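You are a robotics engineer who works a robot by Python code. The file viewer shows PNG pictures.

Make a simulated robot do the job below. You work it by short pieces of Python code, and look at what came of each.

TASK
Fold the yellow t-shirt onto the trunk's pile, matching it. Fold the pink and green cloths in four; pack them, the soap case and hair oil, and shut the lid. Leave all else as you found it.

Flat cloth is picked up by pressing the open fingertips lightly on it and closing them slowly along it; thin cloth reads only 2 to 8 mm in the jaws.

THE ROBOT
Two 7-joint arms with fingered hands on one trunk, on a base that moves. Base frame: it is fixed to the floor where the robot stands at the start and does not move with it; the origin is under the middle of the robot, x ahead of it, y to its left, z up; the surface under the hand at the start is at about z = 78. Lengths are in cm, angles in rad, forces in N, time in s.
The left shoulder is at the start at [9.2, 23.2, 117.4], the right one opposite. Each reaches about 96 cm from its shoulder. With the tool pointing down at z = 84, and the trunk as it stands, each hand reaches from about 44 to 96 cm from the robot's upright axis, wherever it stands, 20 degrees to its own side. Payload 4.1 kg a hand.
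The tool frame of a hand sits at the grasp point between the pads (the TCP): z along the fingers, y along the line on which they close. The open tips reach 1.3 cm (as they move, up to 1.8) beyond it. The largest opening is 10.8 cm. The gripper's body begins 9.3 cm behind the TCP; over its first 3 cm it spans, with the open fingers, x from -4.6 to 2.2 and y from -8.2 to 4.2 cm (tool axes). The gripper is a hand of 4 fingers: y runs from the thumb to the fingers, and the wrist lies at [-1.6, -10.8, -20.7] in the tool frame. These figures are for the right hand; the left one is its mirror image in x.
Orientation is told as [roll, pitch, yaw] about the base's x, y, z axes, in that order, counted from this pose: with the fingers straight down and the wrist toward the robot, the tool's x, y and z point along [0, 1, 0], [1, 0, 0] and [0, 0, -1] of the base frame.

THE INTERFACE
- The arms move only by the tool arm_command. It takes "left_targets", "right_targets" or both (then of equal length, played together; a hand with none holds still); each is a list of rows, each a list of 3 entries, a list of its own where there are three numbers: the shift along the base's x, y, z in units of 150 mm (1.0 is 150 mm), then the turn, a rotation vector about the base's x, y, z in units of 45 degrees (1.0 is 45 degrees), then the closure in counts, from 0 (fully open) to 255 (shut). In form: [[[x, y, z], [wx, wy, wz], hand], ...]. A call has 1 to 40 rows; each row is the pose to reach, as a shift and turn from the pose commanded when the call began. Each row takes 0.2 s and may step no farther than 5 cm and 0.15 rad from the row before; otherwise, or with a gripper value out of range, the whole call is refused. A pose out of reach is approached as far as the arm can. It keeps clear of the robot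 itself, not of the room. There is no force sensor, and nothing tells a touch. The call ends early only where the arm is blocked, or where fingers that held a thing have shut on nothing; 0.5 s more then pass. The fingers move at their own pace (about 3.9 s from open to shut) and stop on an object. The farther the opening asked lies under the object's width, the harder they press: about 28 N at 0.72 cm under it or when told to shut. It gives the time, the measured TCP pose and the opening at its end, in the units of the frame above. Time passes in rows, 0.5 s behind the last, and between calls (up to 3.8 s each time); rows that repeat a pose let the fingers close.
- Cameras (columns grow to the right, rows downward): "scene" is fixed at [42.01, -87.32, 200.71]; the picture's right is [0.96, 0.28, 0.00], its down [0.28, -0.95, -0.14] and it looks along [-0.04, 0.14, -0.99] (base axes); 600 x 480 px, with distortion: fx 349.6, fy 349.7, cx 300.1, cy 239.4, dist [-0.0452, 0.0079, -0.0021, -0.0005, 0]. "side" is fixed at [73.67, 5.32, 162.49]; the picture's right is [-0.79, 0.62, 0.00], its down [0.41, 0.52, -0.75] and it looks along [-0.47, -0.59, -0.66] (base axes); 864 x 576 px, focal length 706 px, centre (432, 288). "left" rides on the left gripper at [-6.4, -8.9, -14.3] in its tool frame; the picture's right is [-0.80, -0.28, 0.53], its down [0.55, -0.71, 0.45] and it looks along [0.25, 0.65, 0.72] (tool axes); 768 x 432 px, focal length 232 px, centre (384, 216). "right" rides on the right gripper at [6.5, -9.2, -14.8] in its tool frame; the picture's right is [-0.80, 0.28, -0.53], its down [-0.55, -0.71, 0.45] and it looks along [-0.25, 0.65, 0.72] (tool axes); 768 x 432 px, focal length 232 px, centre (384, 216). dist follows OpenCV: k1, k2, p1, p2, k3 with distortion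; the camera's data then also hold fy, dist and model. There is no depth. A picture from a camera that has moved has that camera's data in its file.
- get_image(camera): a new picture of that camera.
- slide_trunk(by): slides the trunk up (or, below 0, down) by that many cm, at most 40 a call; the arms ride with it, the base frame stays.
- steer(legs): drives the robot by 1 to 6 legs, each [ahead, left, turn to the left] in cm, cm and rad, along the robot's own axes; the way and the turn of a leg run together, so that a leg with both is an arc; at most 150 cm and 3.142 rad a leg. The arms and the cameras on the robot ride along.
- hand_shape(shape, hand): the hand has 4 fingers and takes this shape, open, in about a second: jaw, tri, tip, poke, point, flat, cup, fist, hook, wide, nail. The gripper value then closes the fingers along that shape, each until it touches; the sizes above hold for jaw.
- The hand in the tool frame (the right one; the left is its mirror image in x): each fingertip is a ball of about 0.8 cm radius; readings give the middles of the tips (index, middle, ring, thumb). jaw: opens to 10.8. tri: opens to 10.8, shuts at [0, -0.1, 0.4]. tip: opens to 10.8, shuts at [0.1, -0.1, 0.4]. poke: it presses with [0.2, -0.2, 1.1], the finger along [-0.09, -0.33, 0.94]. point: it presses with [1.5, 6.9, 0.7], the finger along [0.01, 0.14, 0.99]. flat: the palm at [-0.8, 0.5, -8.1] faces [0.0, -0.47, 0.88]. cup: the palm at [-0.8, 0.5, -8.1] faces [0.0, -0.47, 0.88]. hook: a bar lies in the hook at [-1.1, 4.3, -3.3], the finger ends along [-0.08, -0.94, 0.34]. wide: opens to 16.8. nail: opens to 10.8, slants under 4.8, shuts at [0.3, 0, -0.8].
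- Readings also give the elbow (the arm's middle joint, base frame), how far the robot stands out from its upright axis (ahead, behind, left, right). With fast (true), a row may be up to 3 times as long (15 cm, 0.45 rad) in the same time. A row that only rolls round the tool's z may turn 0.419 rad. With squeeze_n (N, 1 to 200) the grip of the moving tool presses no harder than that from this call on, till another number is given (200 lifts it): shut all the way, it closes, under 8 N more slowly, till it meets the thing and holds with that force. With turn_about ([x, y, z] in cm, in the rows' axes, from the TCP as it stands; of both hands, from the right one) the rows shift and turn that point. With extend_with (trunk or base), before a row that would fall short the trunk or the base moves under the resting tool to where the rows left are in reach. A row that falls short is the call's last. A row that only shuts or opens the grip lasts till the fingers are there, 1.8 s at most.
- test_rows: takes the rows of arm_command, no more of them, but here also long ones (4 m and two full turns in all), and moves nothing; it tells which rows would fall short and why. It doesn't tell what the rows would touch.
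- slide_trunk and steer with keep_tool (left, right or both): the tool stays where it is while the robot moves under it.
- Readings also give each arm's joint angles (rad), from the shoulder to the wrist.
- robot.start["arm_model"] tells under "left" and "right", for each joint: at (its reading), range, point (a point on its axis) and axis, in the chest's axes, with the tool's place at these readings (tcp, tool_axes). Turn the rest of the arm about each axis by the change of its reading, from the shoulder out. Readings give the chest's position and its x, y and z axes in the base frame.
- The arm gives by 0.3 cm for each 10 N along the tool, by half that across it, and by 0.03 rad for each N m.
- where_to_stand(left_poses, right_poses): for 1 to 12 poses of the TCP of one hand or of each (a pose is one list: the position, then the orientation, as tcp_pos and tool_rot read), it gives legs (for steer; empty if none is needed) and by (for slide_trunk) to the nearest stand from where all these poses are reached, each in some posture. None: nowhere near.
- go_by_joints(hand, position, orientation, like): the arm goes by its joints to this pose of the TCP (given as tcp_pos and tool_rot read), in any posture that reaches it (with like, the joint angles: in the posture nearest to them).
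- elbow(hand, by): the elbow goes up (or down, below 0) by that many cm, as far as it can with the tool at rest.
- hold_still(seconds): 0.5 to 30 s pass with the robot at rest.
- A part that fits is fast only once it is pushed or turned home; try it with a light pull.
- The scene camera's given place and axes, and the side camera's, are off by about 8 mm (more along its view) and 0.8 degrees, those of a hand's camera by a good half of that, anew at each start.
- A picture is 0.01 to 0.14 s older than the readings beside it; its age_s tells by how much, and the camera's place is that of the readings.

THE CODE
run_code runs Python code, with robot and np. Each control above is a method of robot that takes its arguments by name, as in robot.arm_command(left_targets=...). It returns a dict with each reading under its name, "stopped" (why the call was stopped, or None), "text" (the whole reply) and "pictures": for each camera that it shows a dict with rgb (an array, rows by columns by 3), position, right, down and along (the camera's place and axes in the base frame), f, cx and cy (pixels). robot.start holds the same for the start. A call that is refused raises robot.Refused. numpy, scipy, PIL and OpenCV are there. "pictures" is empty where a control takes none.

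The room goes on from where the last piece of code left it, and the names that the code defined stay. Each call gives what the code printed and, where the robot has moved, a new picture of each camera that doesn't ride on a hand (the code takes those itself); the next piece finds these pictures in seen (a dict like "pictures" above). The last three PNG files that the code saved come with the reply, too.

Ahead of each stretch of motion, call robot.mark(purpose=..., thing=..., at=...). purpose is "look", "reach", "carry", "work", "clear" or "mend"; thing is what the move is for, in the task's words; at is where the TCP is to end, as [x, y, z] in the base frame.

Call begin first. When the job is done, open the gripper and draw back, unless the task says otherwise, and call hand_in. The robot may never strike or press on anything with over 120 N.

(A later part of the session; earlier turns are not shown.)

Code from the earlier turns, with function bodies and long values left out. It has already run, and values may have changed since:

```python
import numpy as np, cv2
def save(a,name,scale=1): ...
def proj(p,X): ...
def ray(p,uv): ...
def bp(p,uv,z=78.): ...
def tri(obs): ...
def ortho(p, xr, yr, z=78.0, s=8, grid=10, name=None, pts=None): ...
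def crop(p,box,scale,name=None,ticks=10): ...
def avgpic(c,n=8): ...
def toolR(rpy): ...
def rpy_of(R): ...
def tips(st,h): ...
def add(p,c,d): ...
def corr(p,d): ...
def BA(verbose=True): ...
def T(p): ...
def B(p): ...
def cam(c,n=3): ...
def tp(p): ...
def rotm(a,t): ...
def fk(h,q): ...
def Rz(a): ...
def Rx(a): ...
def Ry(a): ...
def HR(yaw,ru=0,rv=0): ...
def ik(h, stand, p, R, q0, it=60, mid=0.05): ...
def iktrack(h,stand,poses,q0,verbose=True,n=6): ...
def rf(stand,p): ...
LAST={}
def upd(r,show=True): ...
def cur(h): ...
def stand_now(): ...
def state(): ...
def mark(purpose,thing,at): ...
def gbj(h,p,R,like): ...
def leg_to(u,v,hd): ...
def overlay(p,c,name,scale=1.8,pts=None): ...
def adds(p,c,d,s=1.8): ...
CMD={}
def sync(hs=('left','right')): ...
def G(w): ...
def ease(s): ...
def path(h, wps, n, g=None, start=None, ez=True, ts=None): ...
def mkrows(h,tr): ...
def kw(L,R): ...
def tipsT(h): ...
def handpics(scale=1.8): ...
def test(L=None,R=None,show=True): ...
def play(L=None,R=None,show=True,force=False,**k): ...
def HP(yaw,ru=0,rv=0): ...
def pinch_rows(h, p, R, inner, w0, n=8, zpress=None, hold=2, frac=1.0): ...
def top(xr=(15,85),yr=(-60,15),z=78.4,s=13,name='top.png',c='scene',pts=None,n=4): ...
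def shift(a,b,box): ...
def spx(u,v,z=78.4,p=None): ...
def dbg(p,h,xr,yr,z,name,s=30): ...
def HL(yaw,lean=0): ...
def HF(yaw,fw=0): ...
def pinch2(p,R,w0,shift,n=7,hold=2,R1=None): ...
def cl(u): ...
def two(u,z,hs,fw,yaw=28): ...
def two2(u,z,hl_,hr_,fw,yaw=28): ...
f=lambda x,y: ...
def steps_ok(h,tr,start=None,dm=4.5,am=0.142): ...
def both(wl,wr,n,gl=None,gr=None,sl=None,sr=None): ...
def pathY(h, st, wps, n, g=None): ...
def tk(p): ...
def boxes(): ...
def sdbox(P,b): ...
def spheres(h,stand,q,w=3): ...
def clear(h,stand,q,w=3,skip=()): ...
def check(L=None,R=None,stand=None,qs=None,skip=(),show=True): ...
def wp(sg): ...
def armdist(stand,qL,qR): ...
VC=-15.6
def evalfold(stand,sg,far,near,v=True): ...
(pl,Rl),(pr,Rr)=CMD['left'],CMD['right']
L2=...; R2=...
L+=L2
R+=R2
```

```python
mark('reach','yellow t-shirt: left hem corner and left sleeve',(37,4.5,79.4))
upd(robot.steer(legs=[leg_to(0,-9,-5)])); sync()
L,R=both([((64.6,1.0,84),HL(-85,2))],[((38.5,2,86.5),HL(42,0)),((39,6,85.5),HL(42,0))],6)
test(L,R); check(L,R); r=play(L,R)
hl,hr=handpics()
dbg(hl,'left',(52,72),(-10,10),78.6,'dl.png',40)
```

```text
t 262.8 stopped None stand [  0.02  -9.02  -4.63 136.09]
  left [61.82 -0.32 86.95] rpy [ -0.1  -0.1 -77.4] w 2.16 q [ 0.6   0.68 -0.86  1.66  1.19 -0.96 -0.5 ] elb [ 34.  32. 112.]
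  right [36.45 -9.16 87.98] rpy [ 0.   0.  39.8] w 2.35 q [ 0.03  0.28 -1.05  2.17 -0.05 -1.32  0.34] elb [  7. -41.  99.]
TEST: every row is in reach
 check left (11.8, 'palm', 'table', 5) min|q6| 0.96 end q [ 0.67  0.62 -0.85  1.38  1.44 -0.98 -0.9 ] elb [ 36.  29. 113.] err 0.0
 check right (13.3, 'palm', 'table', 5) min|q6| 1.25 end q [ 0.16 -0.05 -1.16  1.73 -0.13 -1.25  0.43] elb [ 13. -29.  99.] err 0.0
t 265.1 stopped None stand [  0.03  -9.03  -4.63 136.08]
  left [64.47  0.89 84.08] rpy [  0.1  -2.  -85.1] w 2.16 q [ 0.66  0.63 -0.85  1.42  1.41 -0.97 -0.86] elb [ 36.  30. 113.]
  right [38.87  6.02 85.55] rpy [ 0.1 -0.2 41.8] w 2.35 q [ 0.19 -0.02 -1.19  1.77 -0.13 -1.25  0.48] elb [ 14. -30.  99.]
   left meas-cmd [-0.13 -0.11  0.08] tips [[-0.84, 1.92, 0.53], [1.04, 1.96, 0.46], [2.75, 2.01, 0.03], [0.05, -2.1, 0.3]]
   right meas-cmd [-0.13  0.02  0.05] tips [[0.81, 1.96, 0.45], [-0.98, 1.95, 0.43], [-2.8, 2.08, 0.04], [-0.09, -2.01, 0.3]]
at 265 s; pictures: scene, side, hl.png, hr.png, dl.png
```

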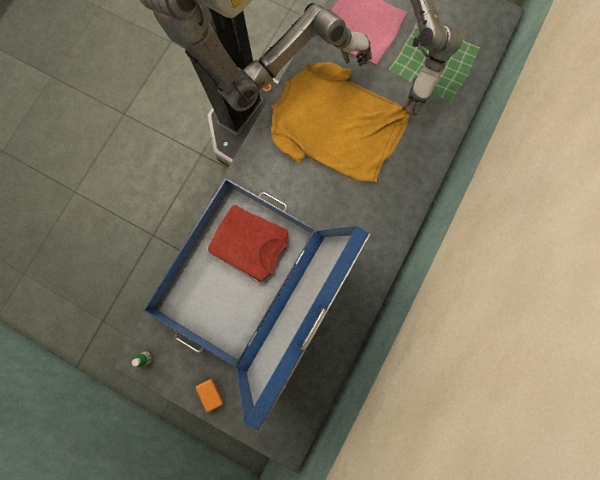

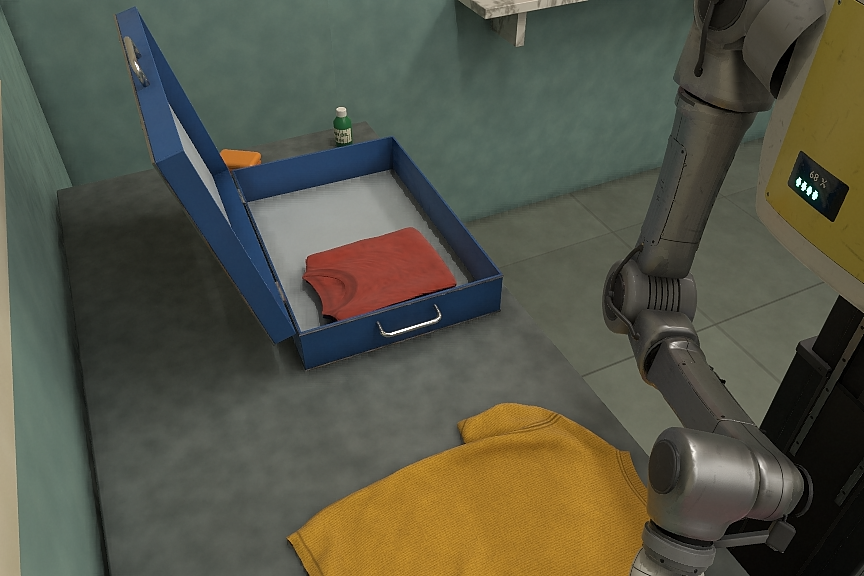

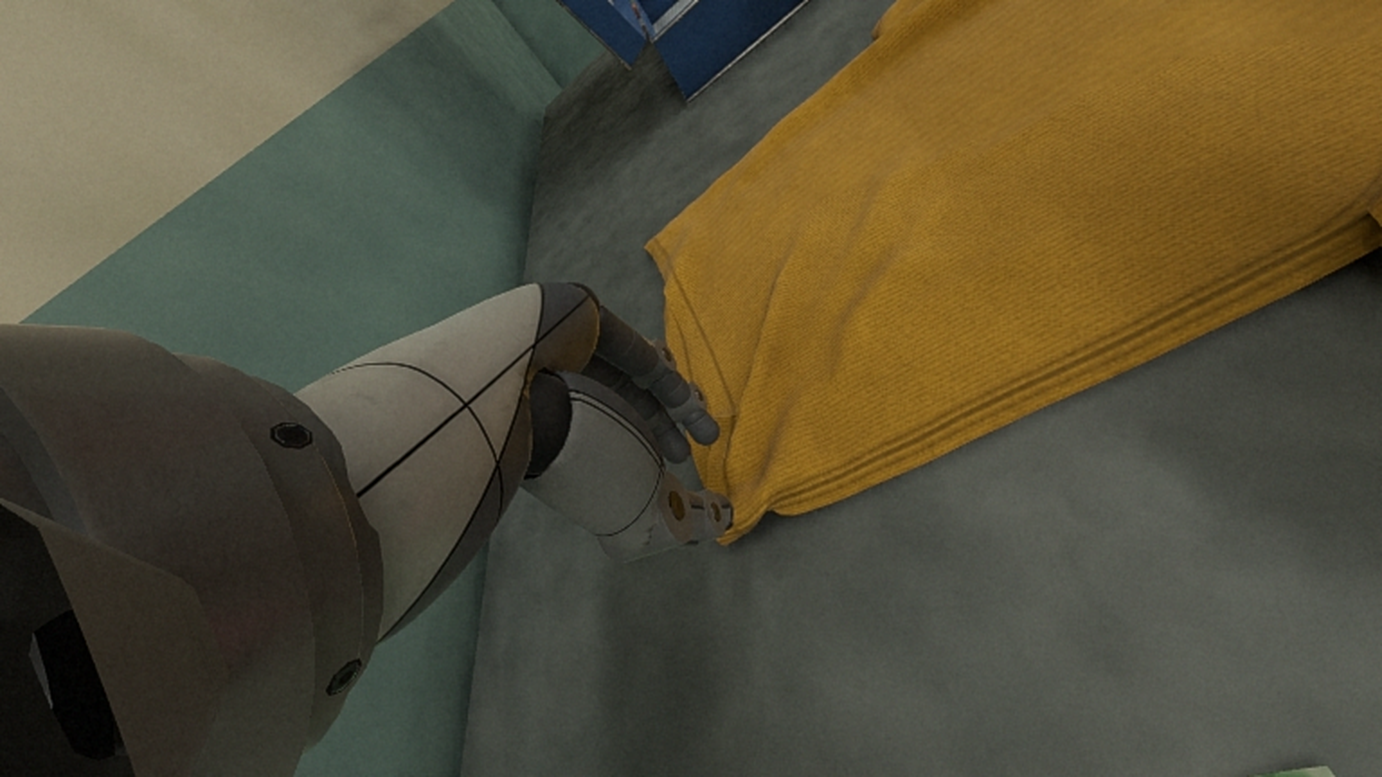

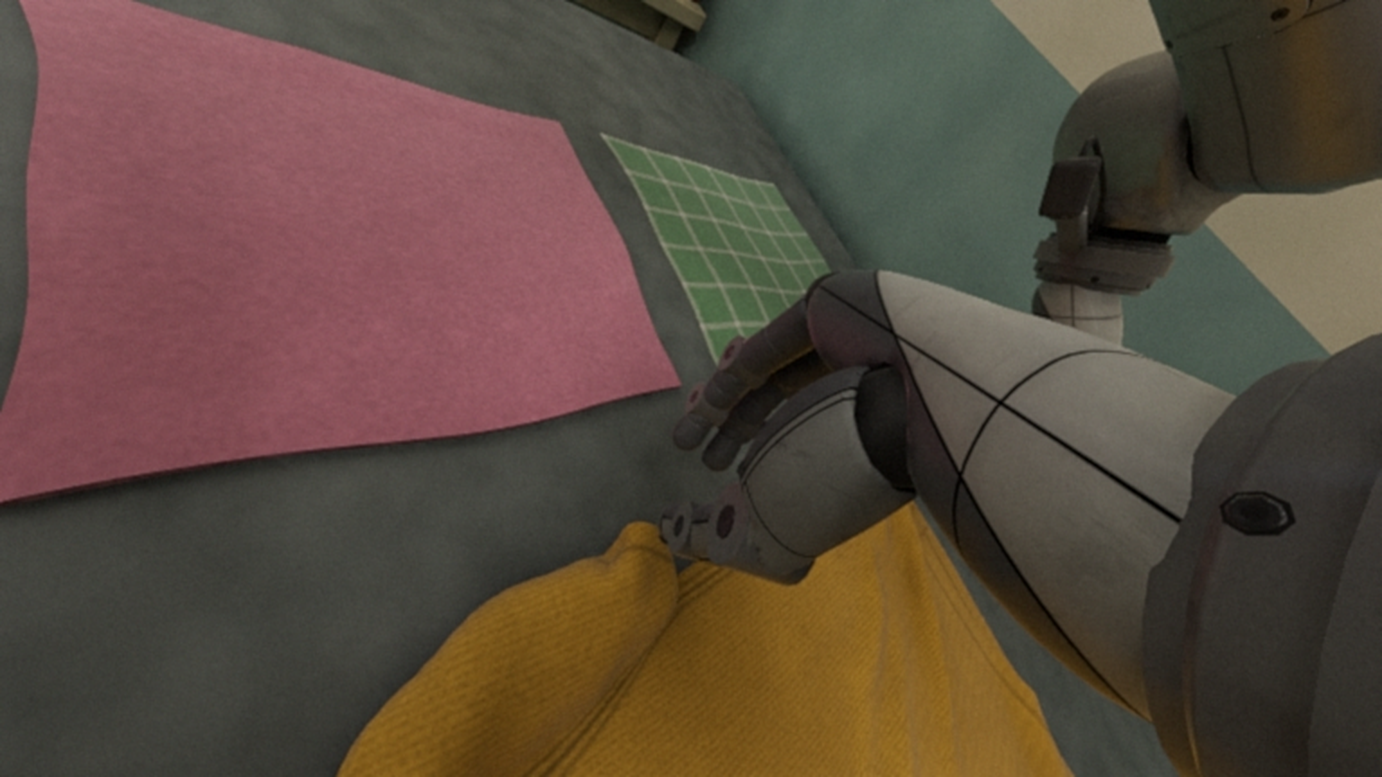

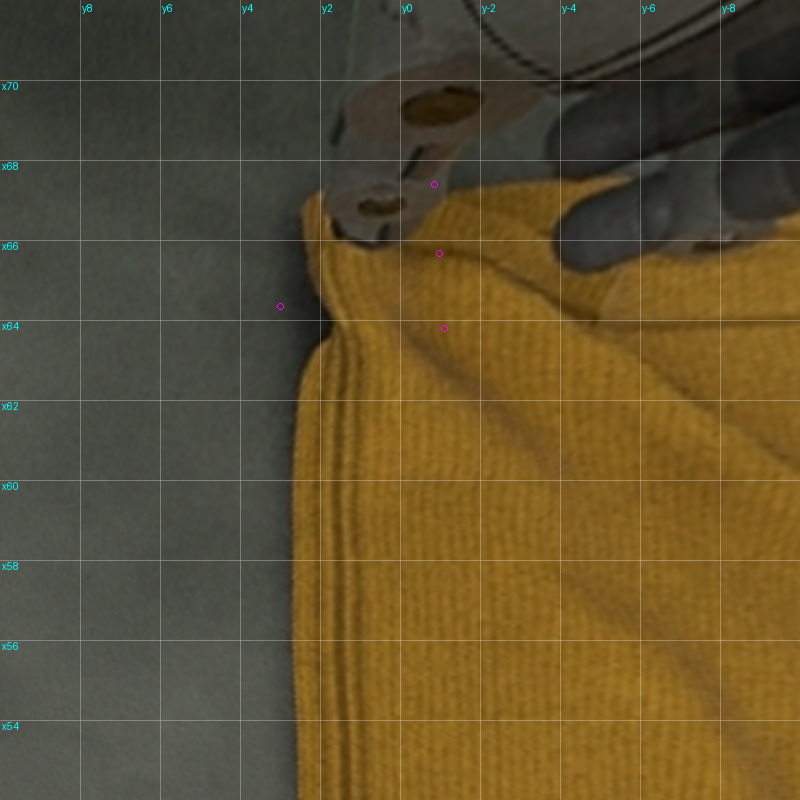

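```python
dbg(hr,'right',(26,46),(-6,12),79,'c1.png',44)
crop(hr,(270,250,430,400),7,'c2.png',20)
sc=tp(cam('scene',8)); ortho(sc,(20,46),(-8,12),79,36,2,'c3.png')
```

```text
at 265 s; pictures: c1.png, c2.png, c3.png
```

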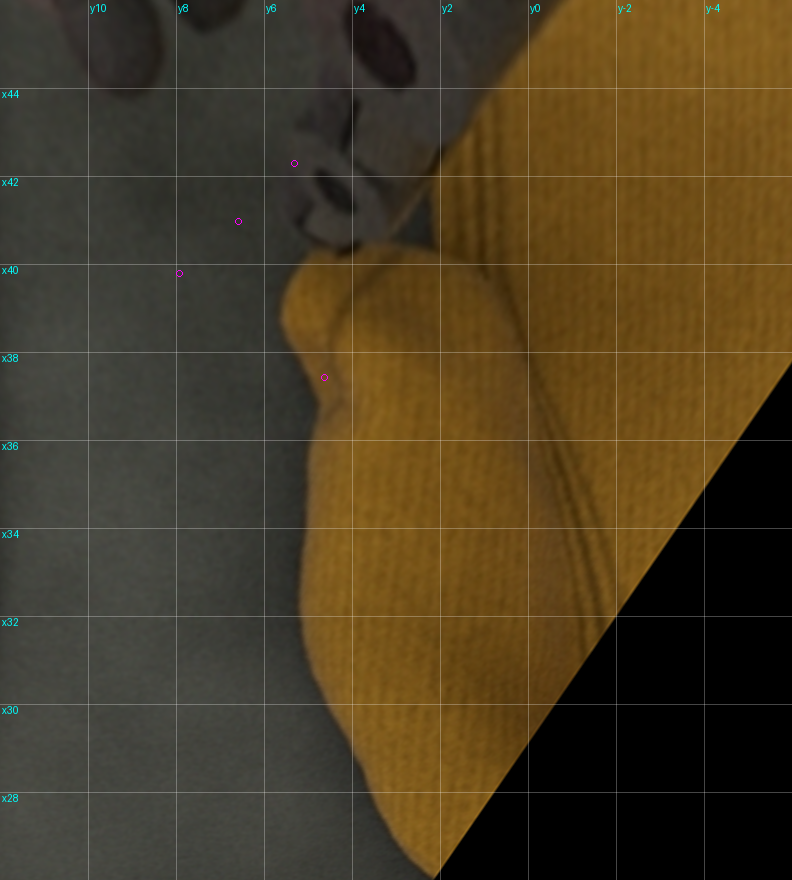

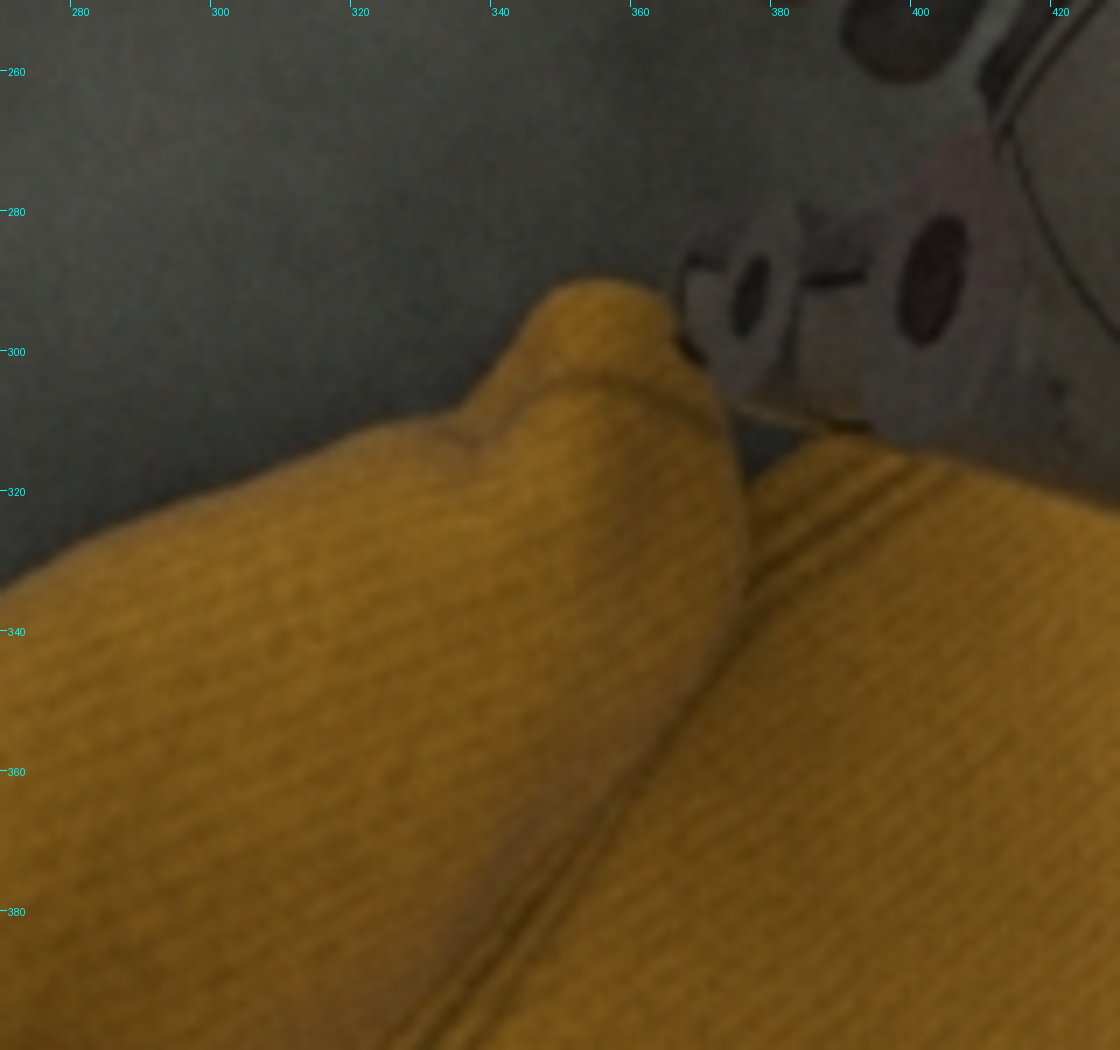

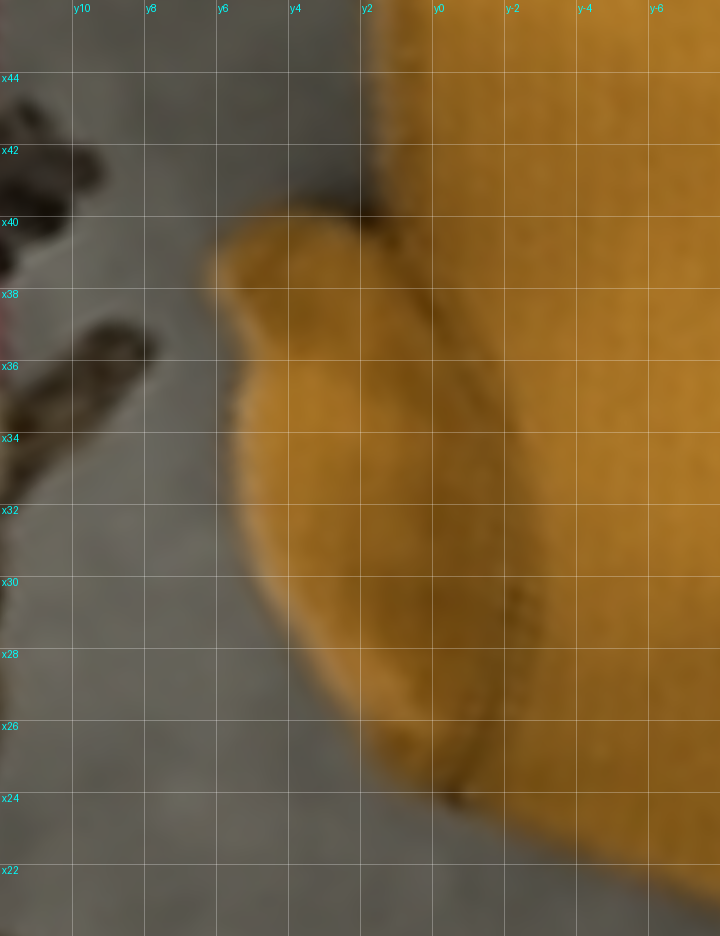

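```python
RL=HL(-87,1); RR=HL(42,0)
pL=(65.0,0.5,79.15); pR=(38.2,4.3,79.65)
L,R=both([(pL,RL)],[((38.3,4.4,82.5),RR),(pR,RR)],5,gl=G(2.4),gr=G(2.6))
L+=pinch2(pL,RL,2.4,1.2,n=7); R+=pinch2(pR,RR,2.6,-0.3,n=7)
test(L,R); check(L,R); r=play(L,R,squeeze_n=13)
hl,hr=handpics()
```

```text
TEST: every row is in reach
 check left (6.9, 'palm', 'table', 4) min|q6| 0.96 end q [ 0.7   0.51 -0.88  1.18  1.45 -0.96 -1.04] elb [ 37.  25. 112.] err 0.0
 check right (7.4, 'palm', 'table', 13) min|q6| 1.09 end q [ 0.16  0.03 -1.21  1.65 -0.15 -1.09  0.52] elb [ 12. -32.  98.] err 0.0
t 269.0 stopped None stand [  0.03  -9.03  -4.63 136.08]
  left [64.86 -0.83 79.35] rpy [  0.   -1.2 -87. ] w 0.86 q [ 0.68  0.52 -0.87  1.23  1.42 -0.95 -1.  ] elb [ 37.  26. 111.]
  right [37.84  4.14 79.66] rpy [ 0.1 -0.2 41.8] w 0.84 q [ 0.13  0.04 -1.2   1.67 -0.16 -1.09  0.49] elb [ 11. -32.  98.]
   left meas-cmd [-0.2  -0.13  0.2 ] tips [[-0.8, 1.03, 0.42], [1.02, 0.99, 0.23], [2.61, 0.66, 0.08], [-0.2, -0.37, 0.12]]
   right meas-cmd [-0.14  0.04  0.01] tips [[0.86, 0.96, 0.27], [-1.04, 0.87, 0.31], [-2.84, 0.65, -0.01], [0.22, -0.43, 0.01]]
at 270 s; pictures: scene, side, hl.png, hr.png
```

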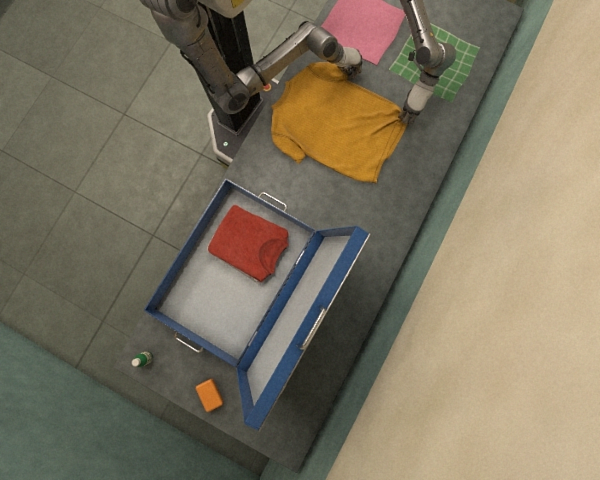

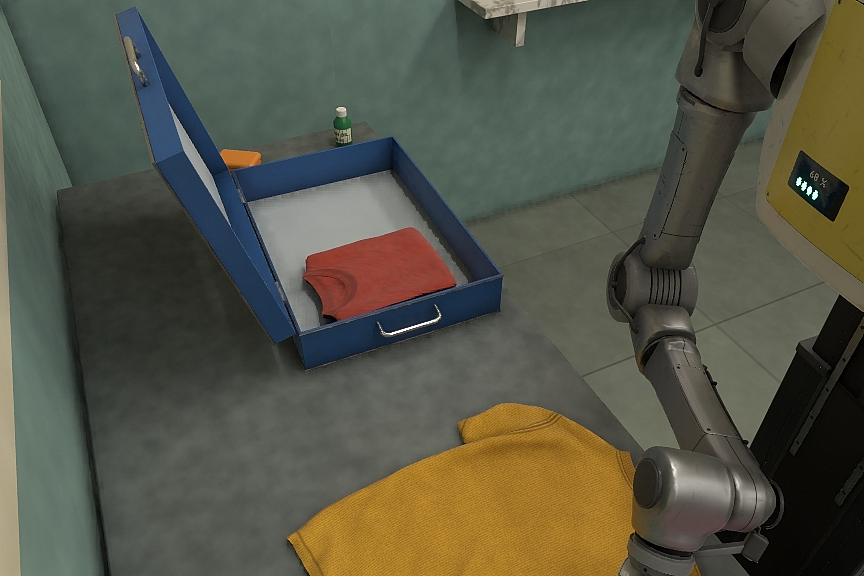

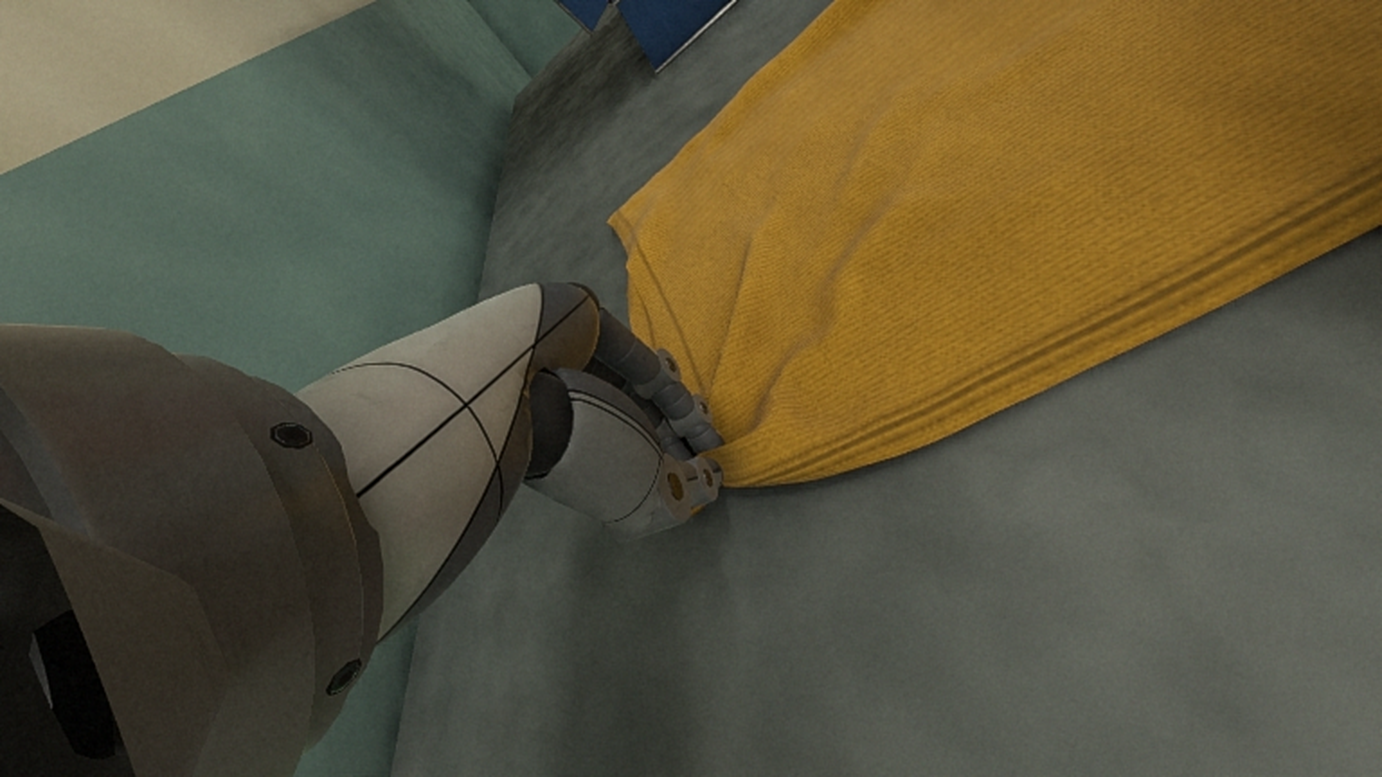

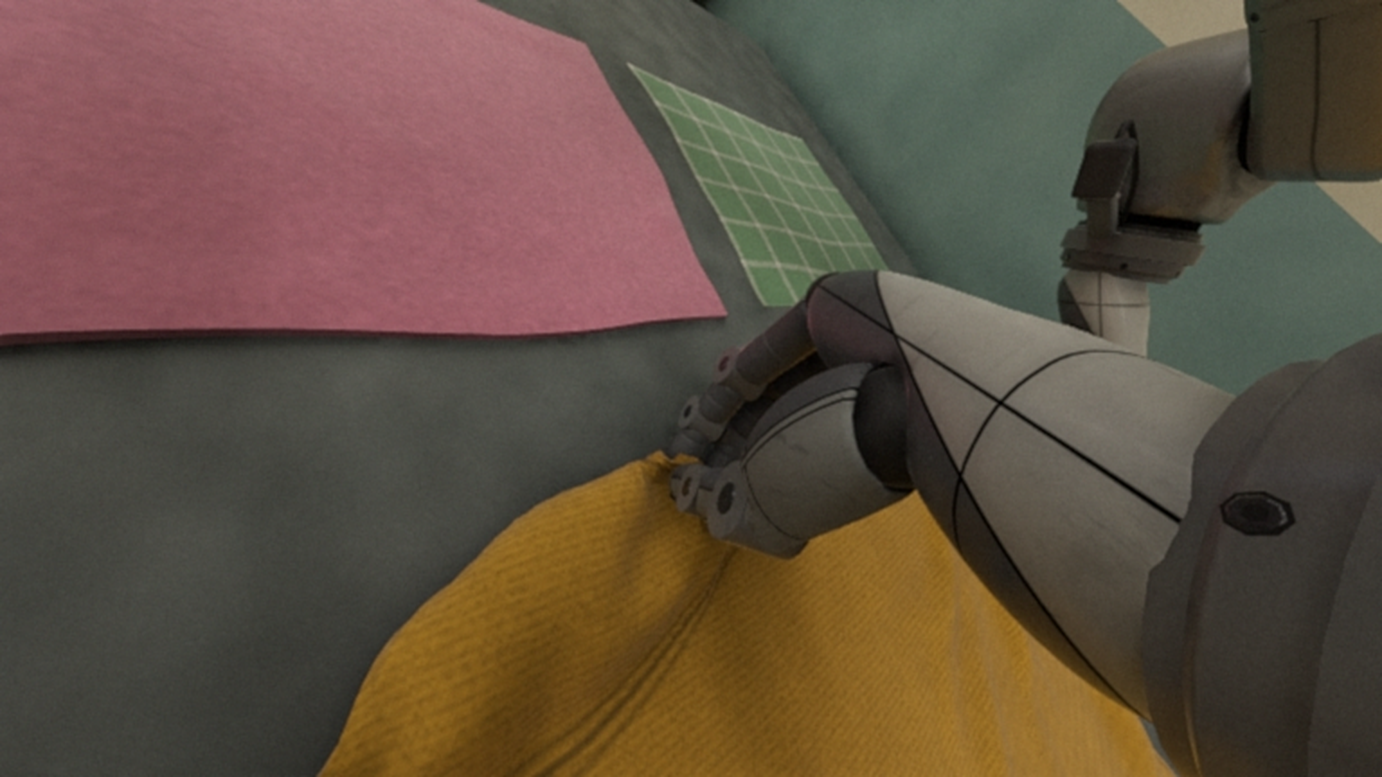

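```python
mark('work','yellow t-shirt: fold the left side in',(36,-18,82.5))
L,R=both([((65.2,-1.2,80.8),HL(-86,-3)),((65.4,-2.6,82.8),HL(-85,-9)),((65.5,-4.6,84.2),HL(-85,-18))],[((37,4.8,83),HL(50,3)),((36.3,2.8,87.5),HL(64,8)),((36,-2.5,91),HL(80,14))],10)
test(L,R); check(L,R); r=play(L,R)
hl,hr=handpics()
top((15,78),(-45,12),78.4,15)
```

```text
TEST: every row is in reach
 check left (7.3, 'palm', 'table', 0) min|q6| 0.96 end q [ 0.85  0.45 -1.05  1.28  1.14 -1.14 -0.56] elb [ 41.  21. 115.] err 0.0
 check right (8.2, 'palm', 'table', 0) min|q6| 0.87 end q [ 0.43  0.49 -1.25  2.16  0.54 -0.87  0.02] elb [ 22. -49. 105.] err 0.0
t 273.5 stopped None stand [  0.03  -9.03  -4.63 136.12]
  left [65.29 -4.67 84.36] rpy [ -0.   17.6 -85. ] w 0.27 q [ 0.84  0.46 -1.04  1.33  1.12 -1.15 -0.53] elb [ 41.  22. 114.]
  right [35.93 -2.52 91.01] rpy [  0.1 -13.9  79.9] w 0.8 q [ 0.43  0.5  -1.26  2.17  0.53 -0.86  0.04] elb [ 22. -49. 105.]
   left meas-cmd [-0.21 -0.07  0.16] tips [[-0.86, 0.89, 0.43], [1.0, 0.76, 0.28], [2.68, 0.39, -0.09], [-0.15, -0.39, 0.21]]
   right meas-cmd [-0.07 -0.02  0.01] tips [[0.86, 0.96, 0.27], [-1.02, 0.81, 0.22], [-2.84, 0.65, -0.01], [0.26, -0.35, -0.11]]
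at 274 s; pictures: scene, side, hl.png, hr.png, top.png
```

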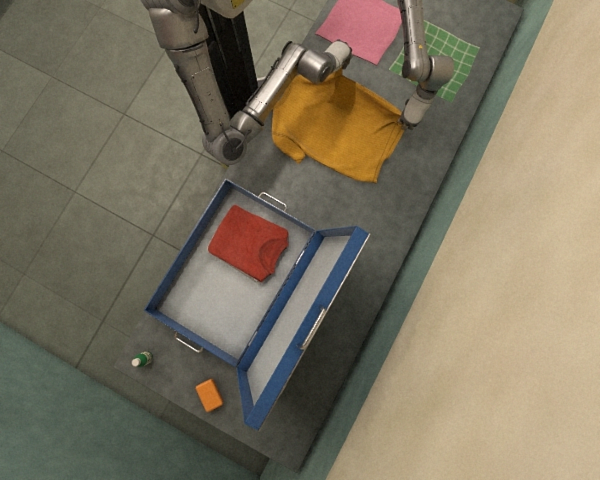

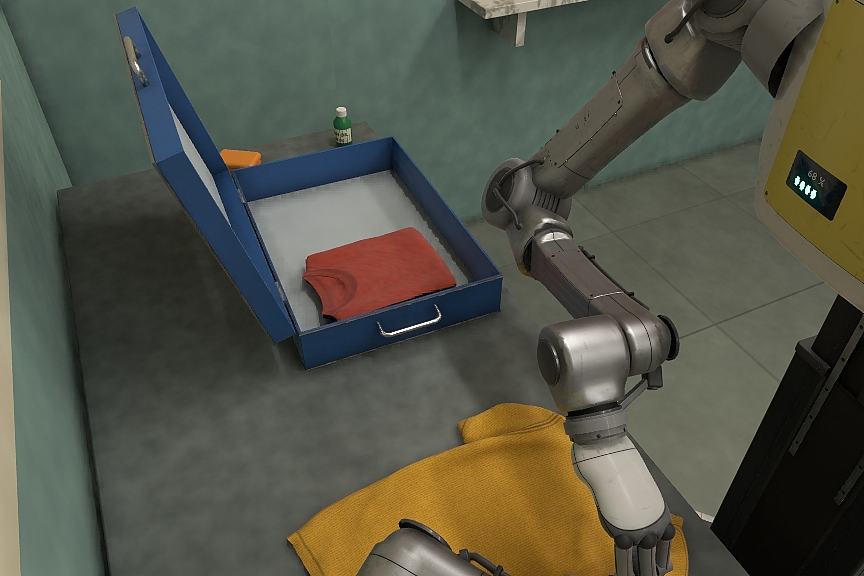

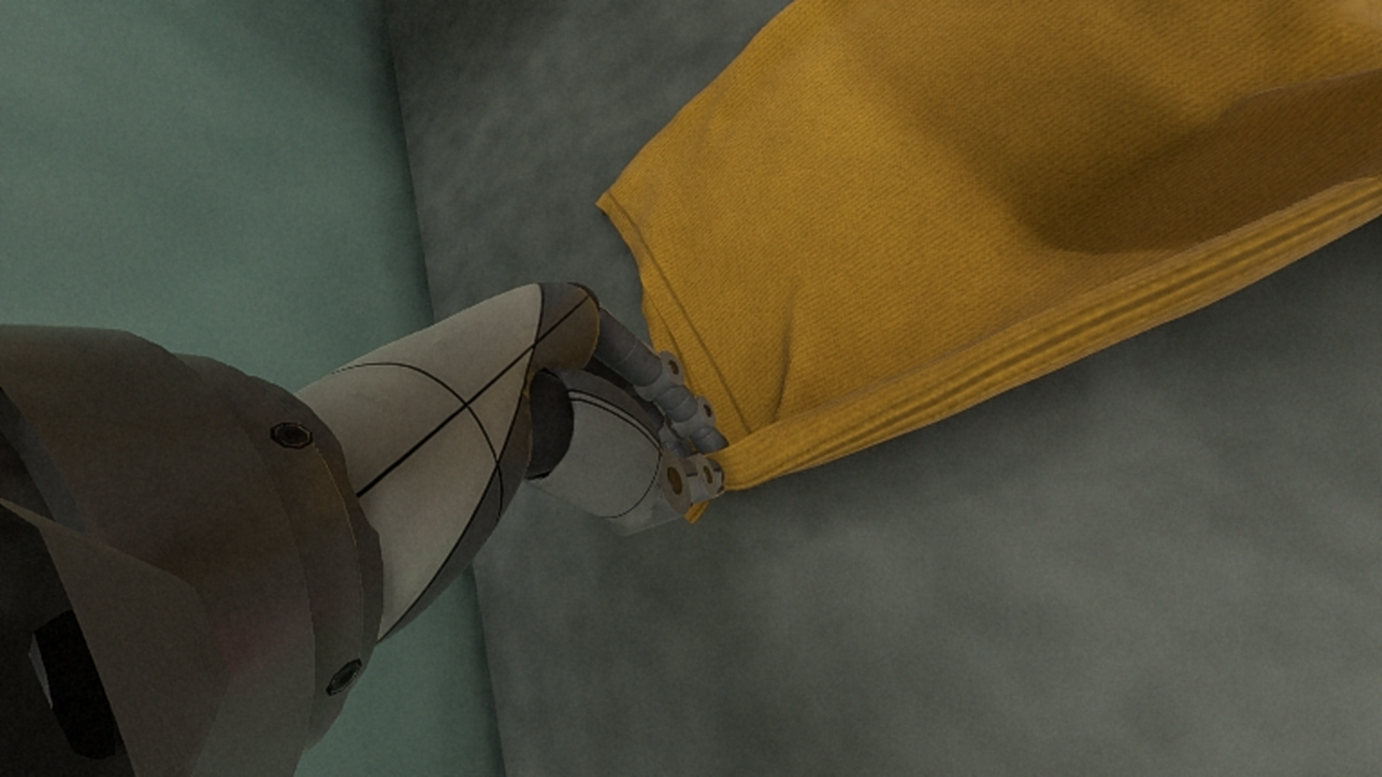

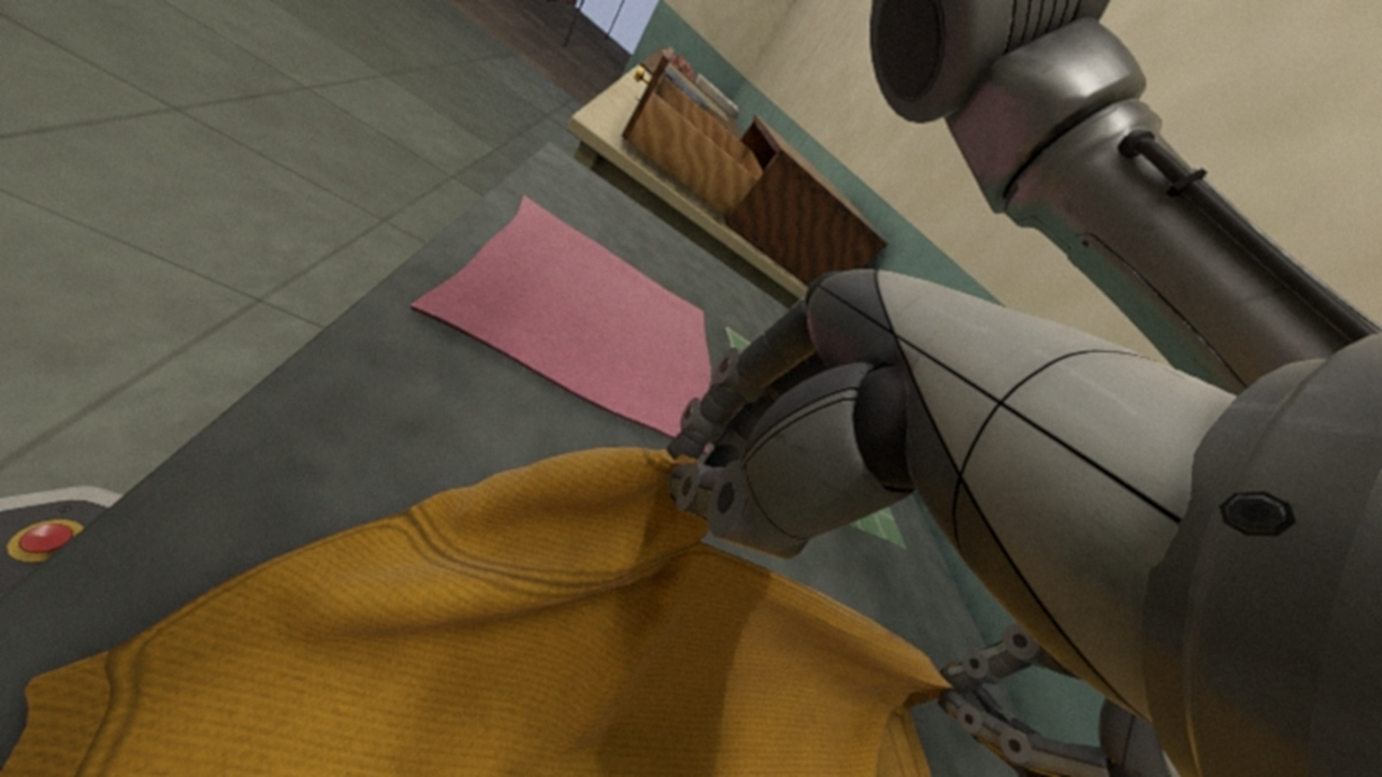

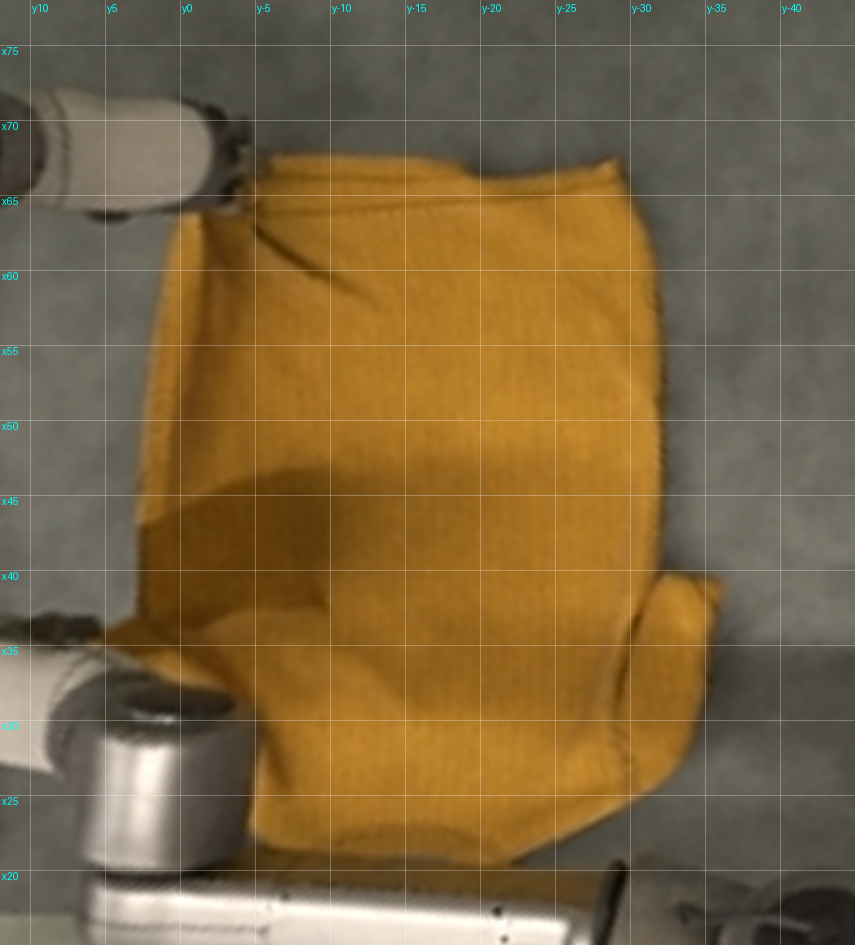

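```python
L,R=both([((65.6,-8,83.8),HL(-84,-31)),((65.6,-10.8,81.7),HL(-83,-42))],[((36,-10,89.8),HL(88,22)),((36,-15.5,86.3),HL(95,30)),((36,-18,83.2),HL(98,36))],11)
test(L,R); check(L,R); r=play(L,R)
hl,hr=handpics()
top((15,78),(-45,12),78.4,15)
```

```text
TEST: every row is in reach
 check left (7.6, 'palm', 'table', 10) min|q6| 1.16 end q [ 1.08 -0.03 -1.27  0.55  1.1  -1.26 -0.55] elb [ 42.   1. 118.] err 0.0
 check right (8.5, 'palm', 'table', 10) min|q6| 0.25 end q [ 0.43  0.8  -1.08  1.75  2.23 -0.77 -1.7 ] elb [ 20. -59. 112.] err 0.0
t 276.6 stopped None stand [  0.03  -9.03  -4.63 136.06]
  left [ 65.51 -11.    81.79] rpy [  0.1  42.1 -83.1] w 0.11 q [ 1.06  0.02 -1.25  0.67  1.06 -1.29 -0.48] elb [ 42.   3. 117.]
  right [ 35.88 -18.07  83.23] rpy [ -0.1 -36.2  97.6] w 0.36 q [ 0.46  0.83 -1.12  1.77  2.27 -0.74 -1.72] elb [ 20. -60. 112.]
   left meas-cmd [-0.09 -0.2   0.09] tips [[-0.87, 1.07, 0.5], [1.03, 0.79, 0.3], [2.73, 0.33, 0.0], [-0.15, -0.39, 0.21]]
   right meas-cmd [-0.12 -0.07  0.03] tips [[0.93, 1.05, 0.36], [-0.85, 0.69, 0.33], [-2.72, 0.5, 0.06], [0.17, -0.31, 0.17]]
at 277 s; pictures: scene, side, hl.png, hr.png, top.png
```

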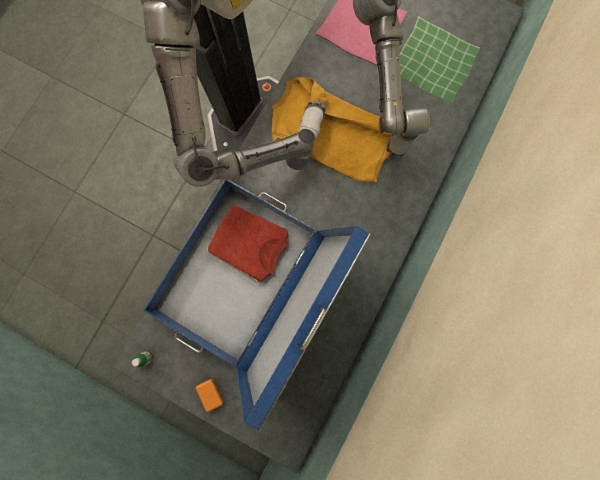

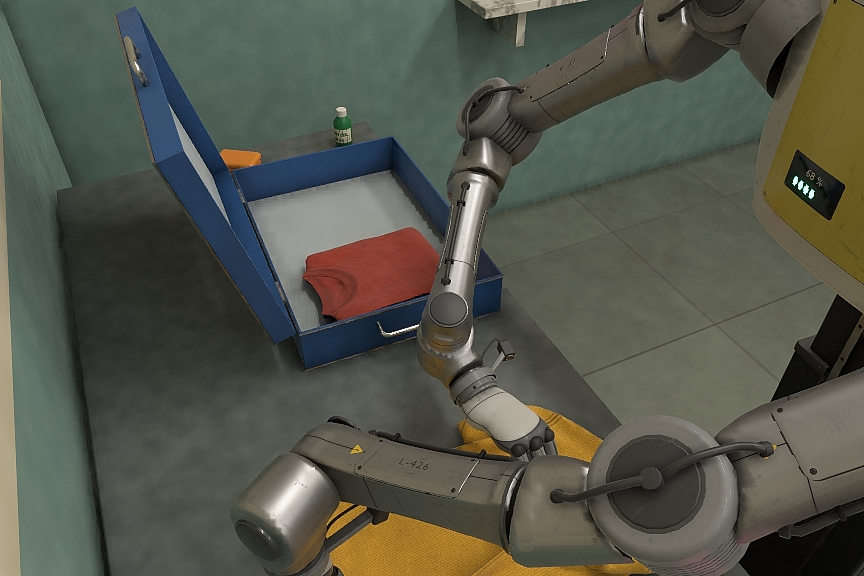

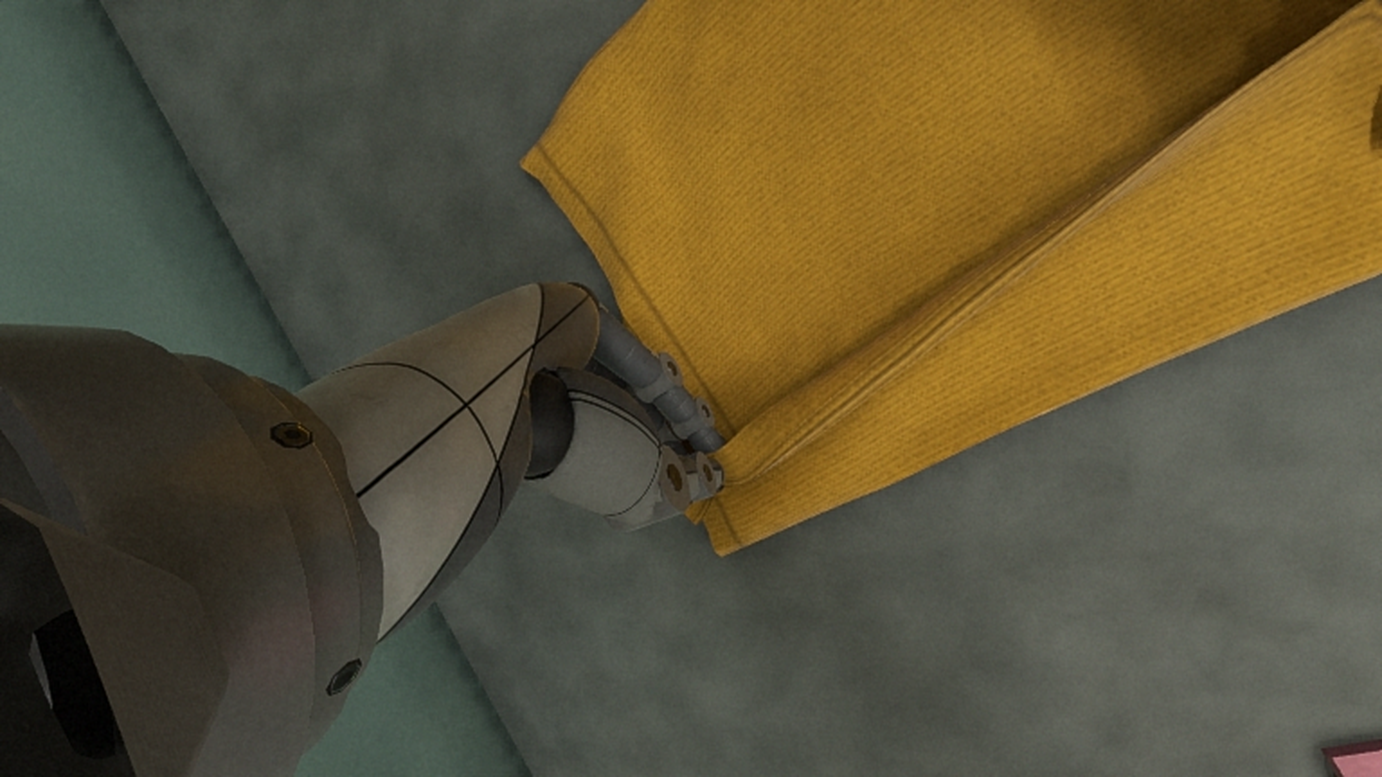

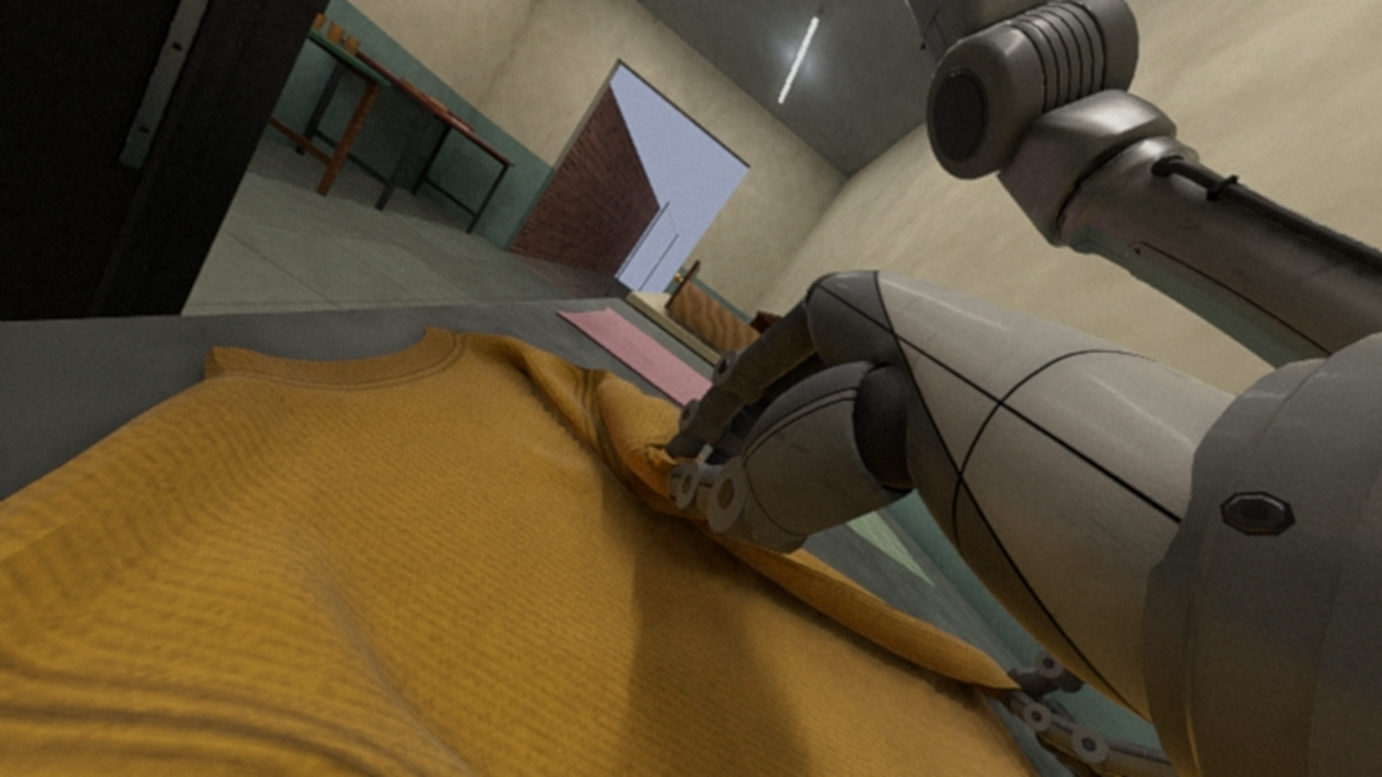

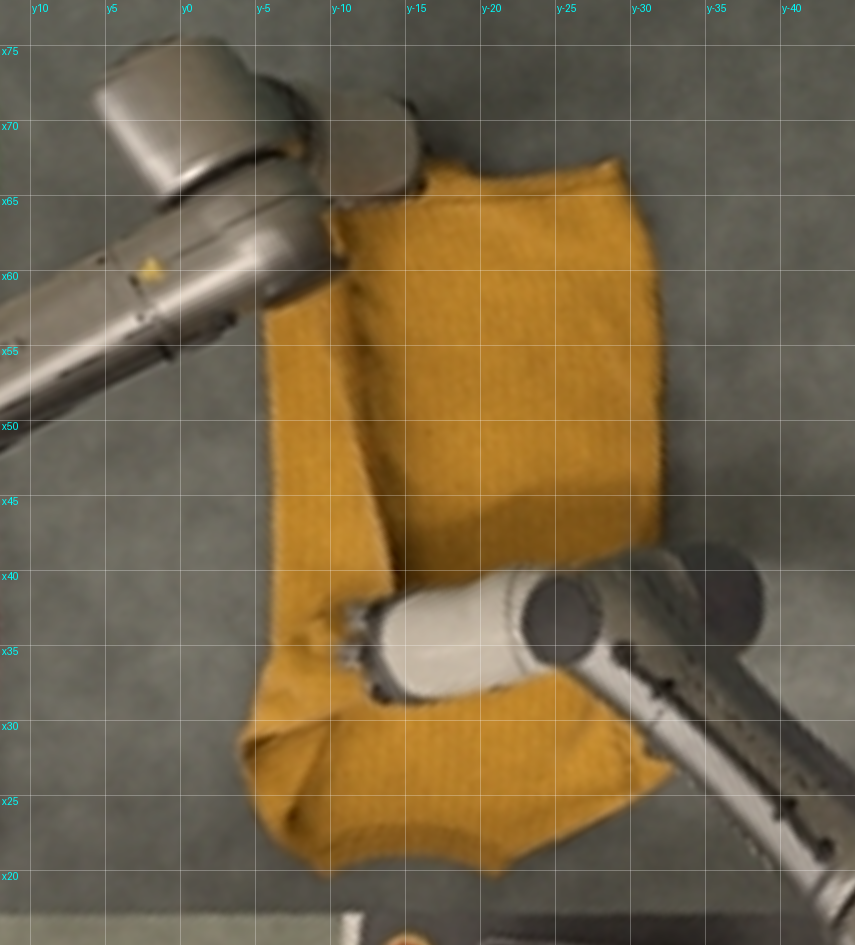

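```python
for uv in [(722,555),(900,480),(1150,365),(1380,275)]: print(bp(hl,f(*uv),78.7).round(2),bp(hl,f(*uv),79.2).round(2))
print('Rhem',bp(hl,f(521,165),78.6))
sc=tp(cam('scene',8)); ortho(sc,(16,44),(-24,0),79,34,2,'c3.png')
```

```text
[67.79 -5.55 78.7 ] [67.6  -5.77 79.2 ]
[57.76 -5.79 78.7 ] [57.8  -6.01 79.2 ]
[46.76 -6.43 78.7 ] [47.06 -6.64 79.2 ]
[39.19 -6.33 78.7 ] [39.67 -6.54 79.2 ]
Rhem [ 67.47 -29.15  78.6 ]
at 277 s; pictures: c3.png
```

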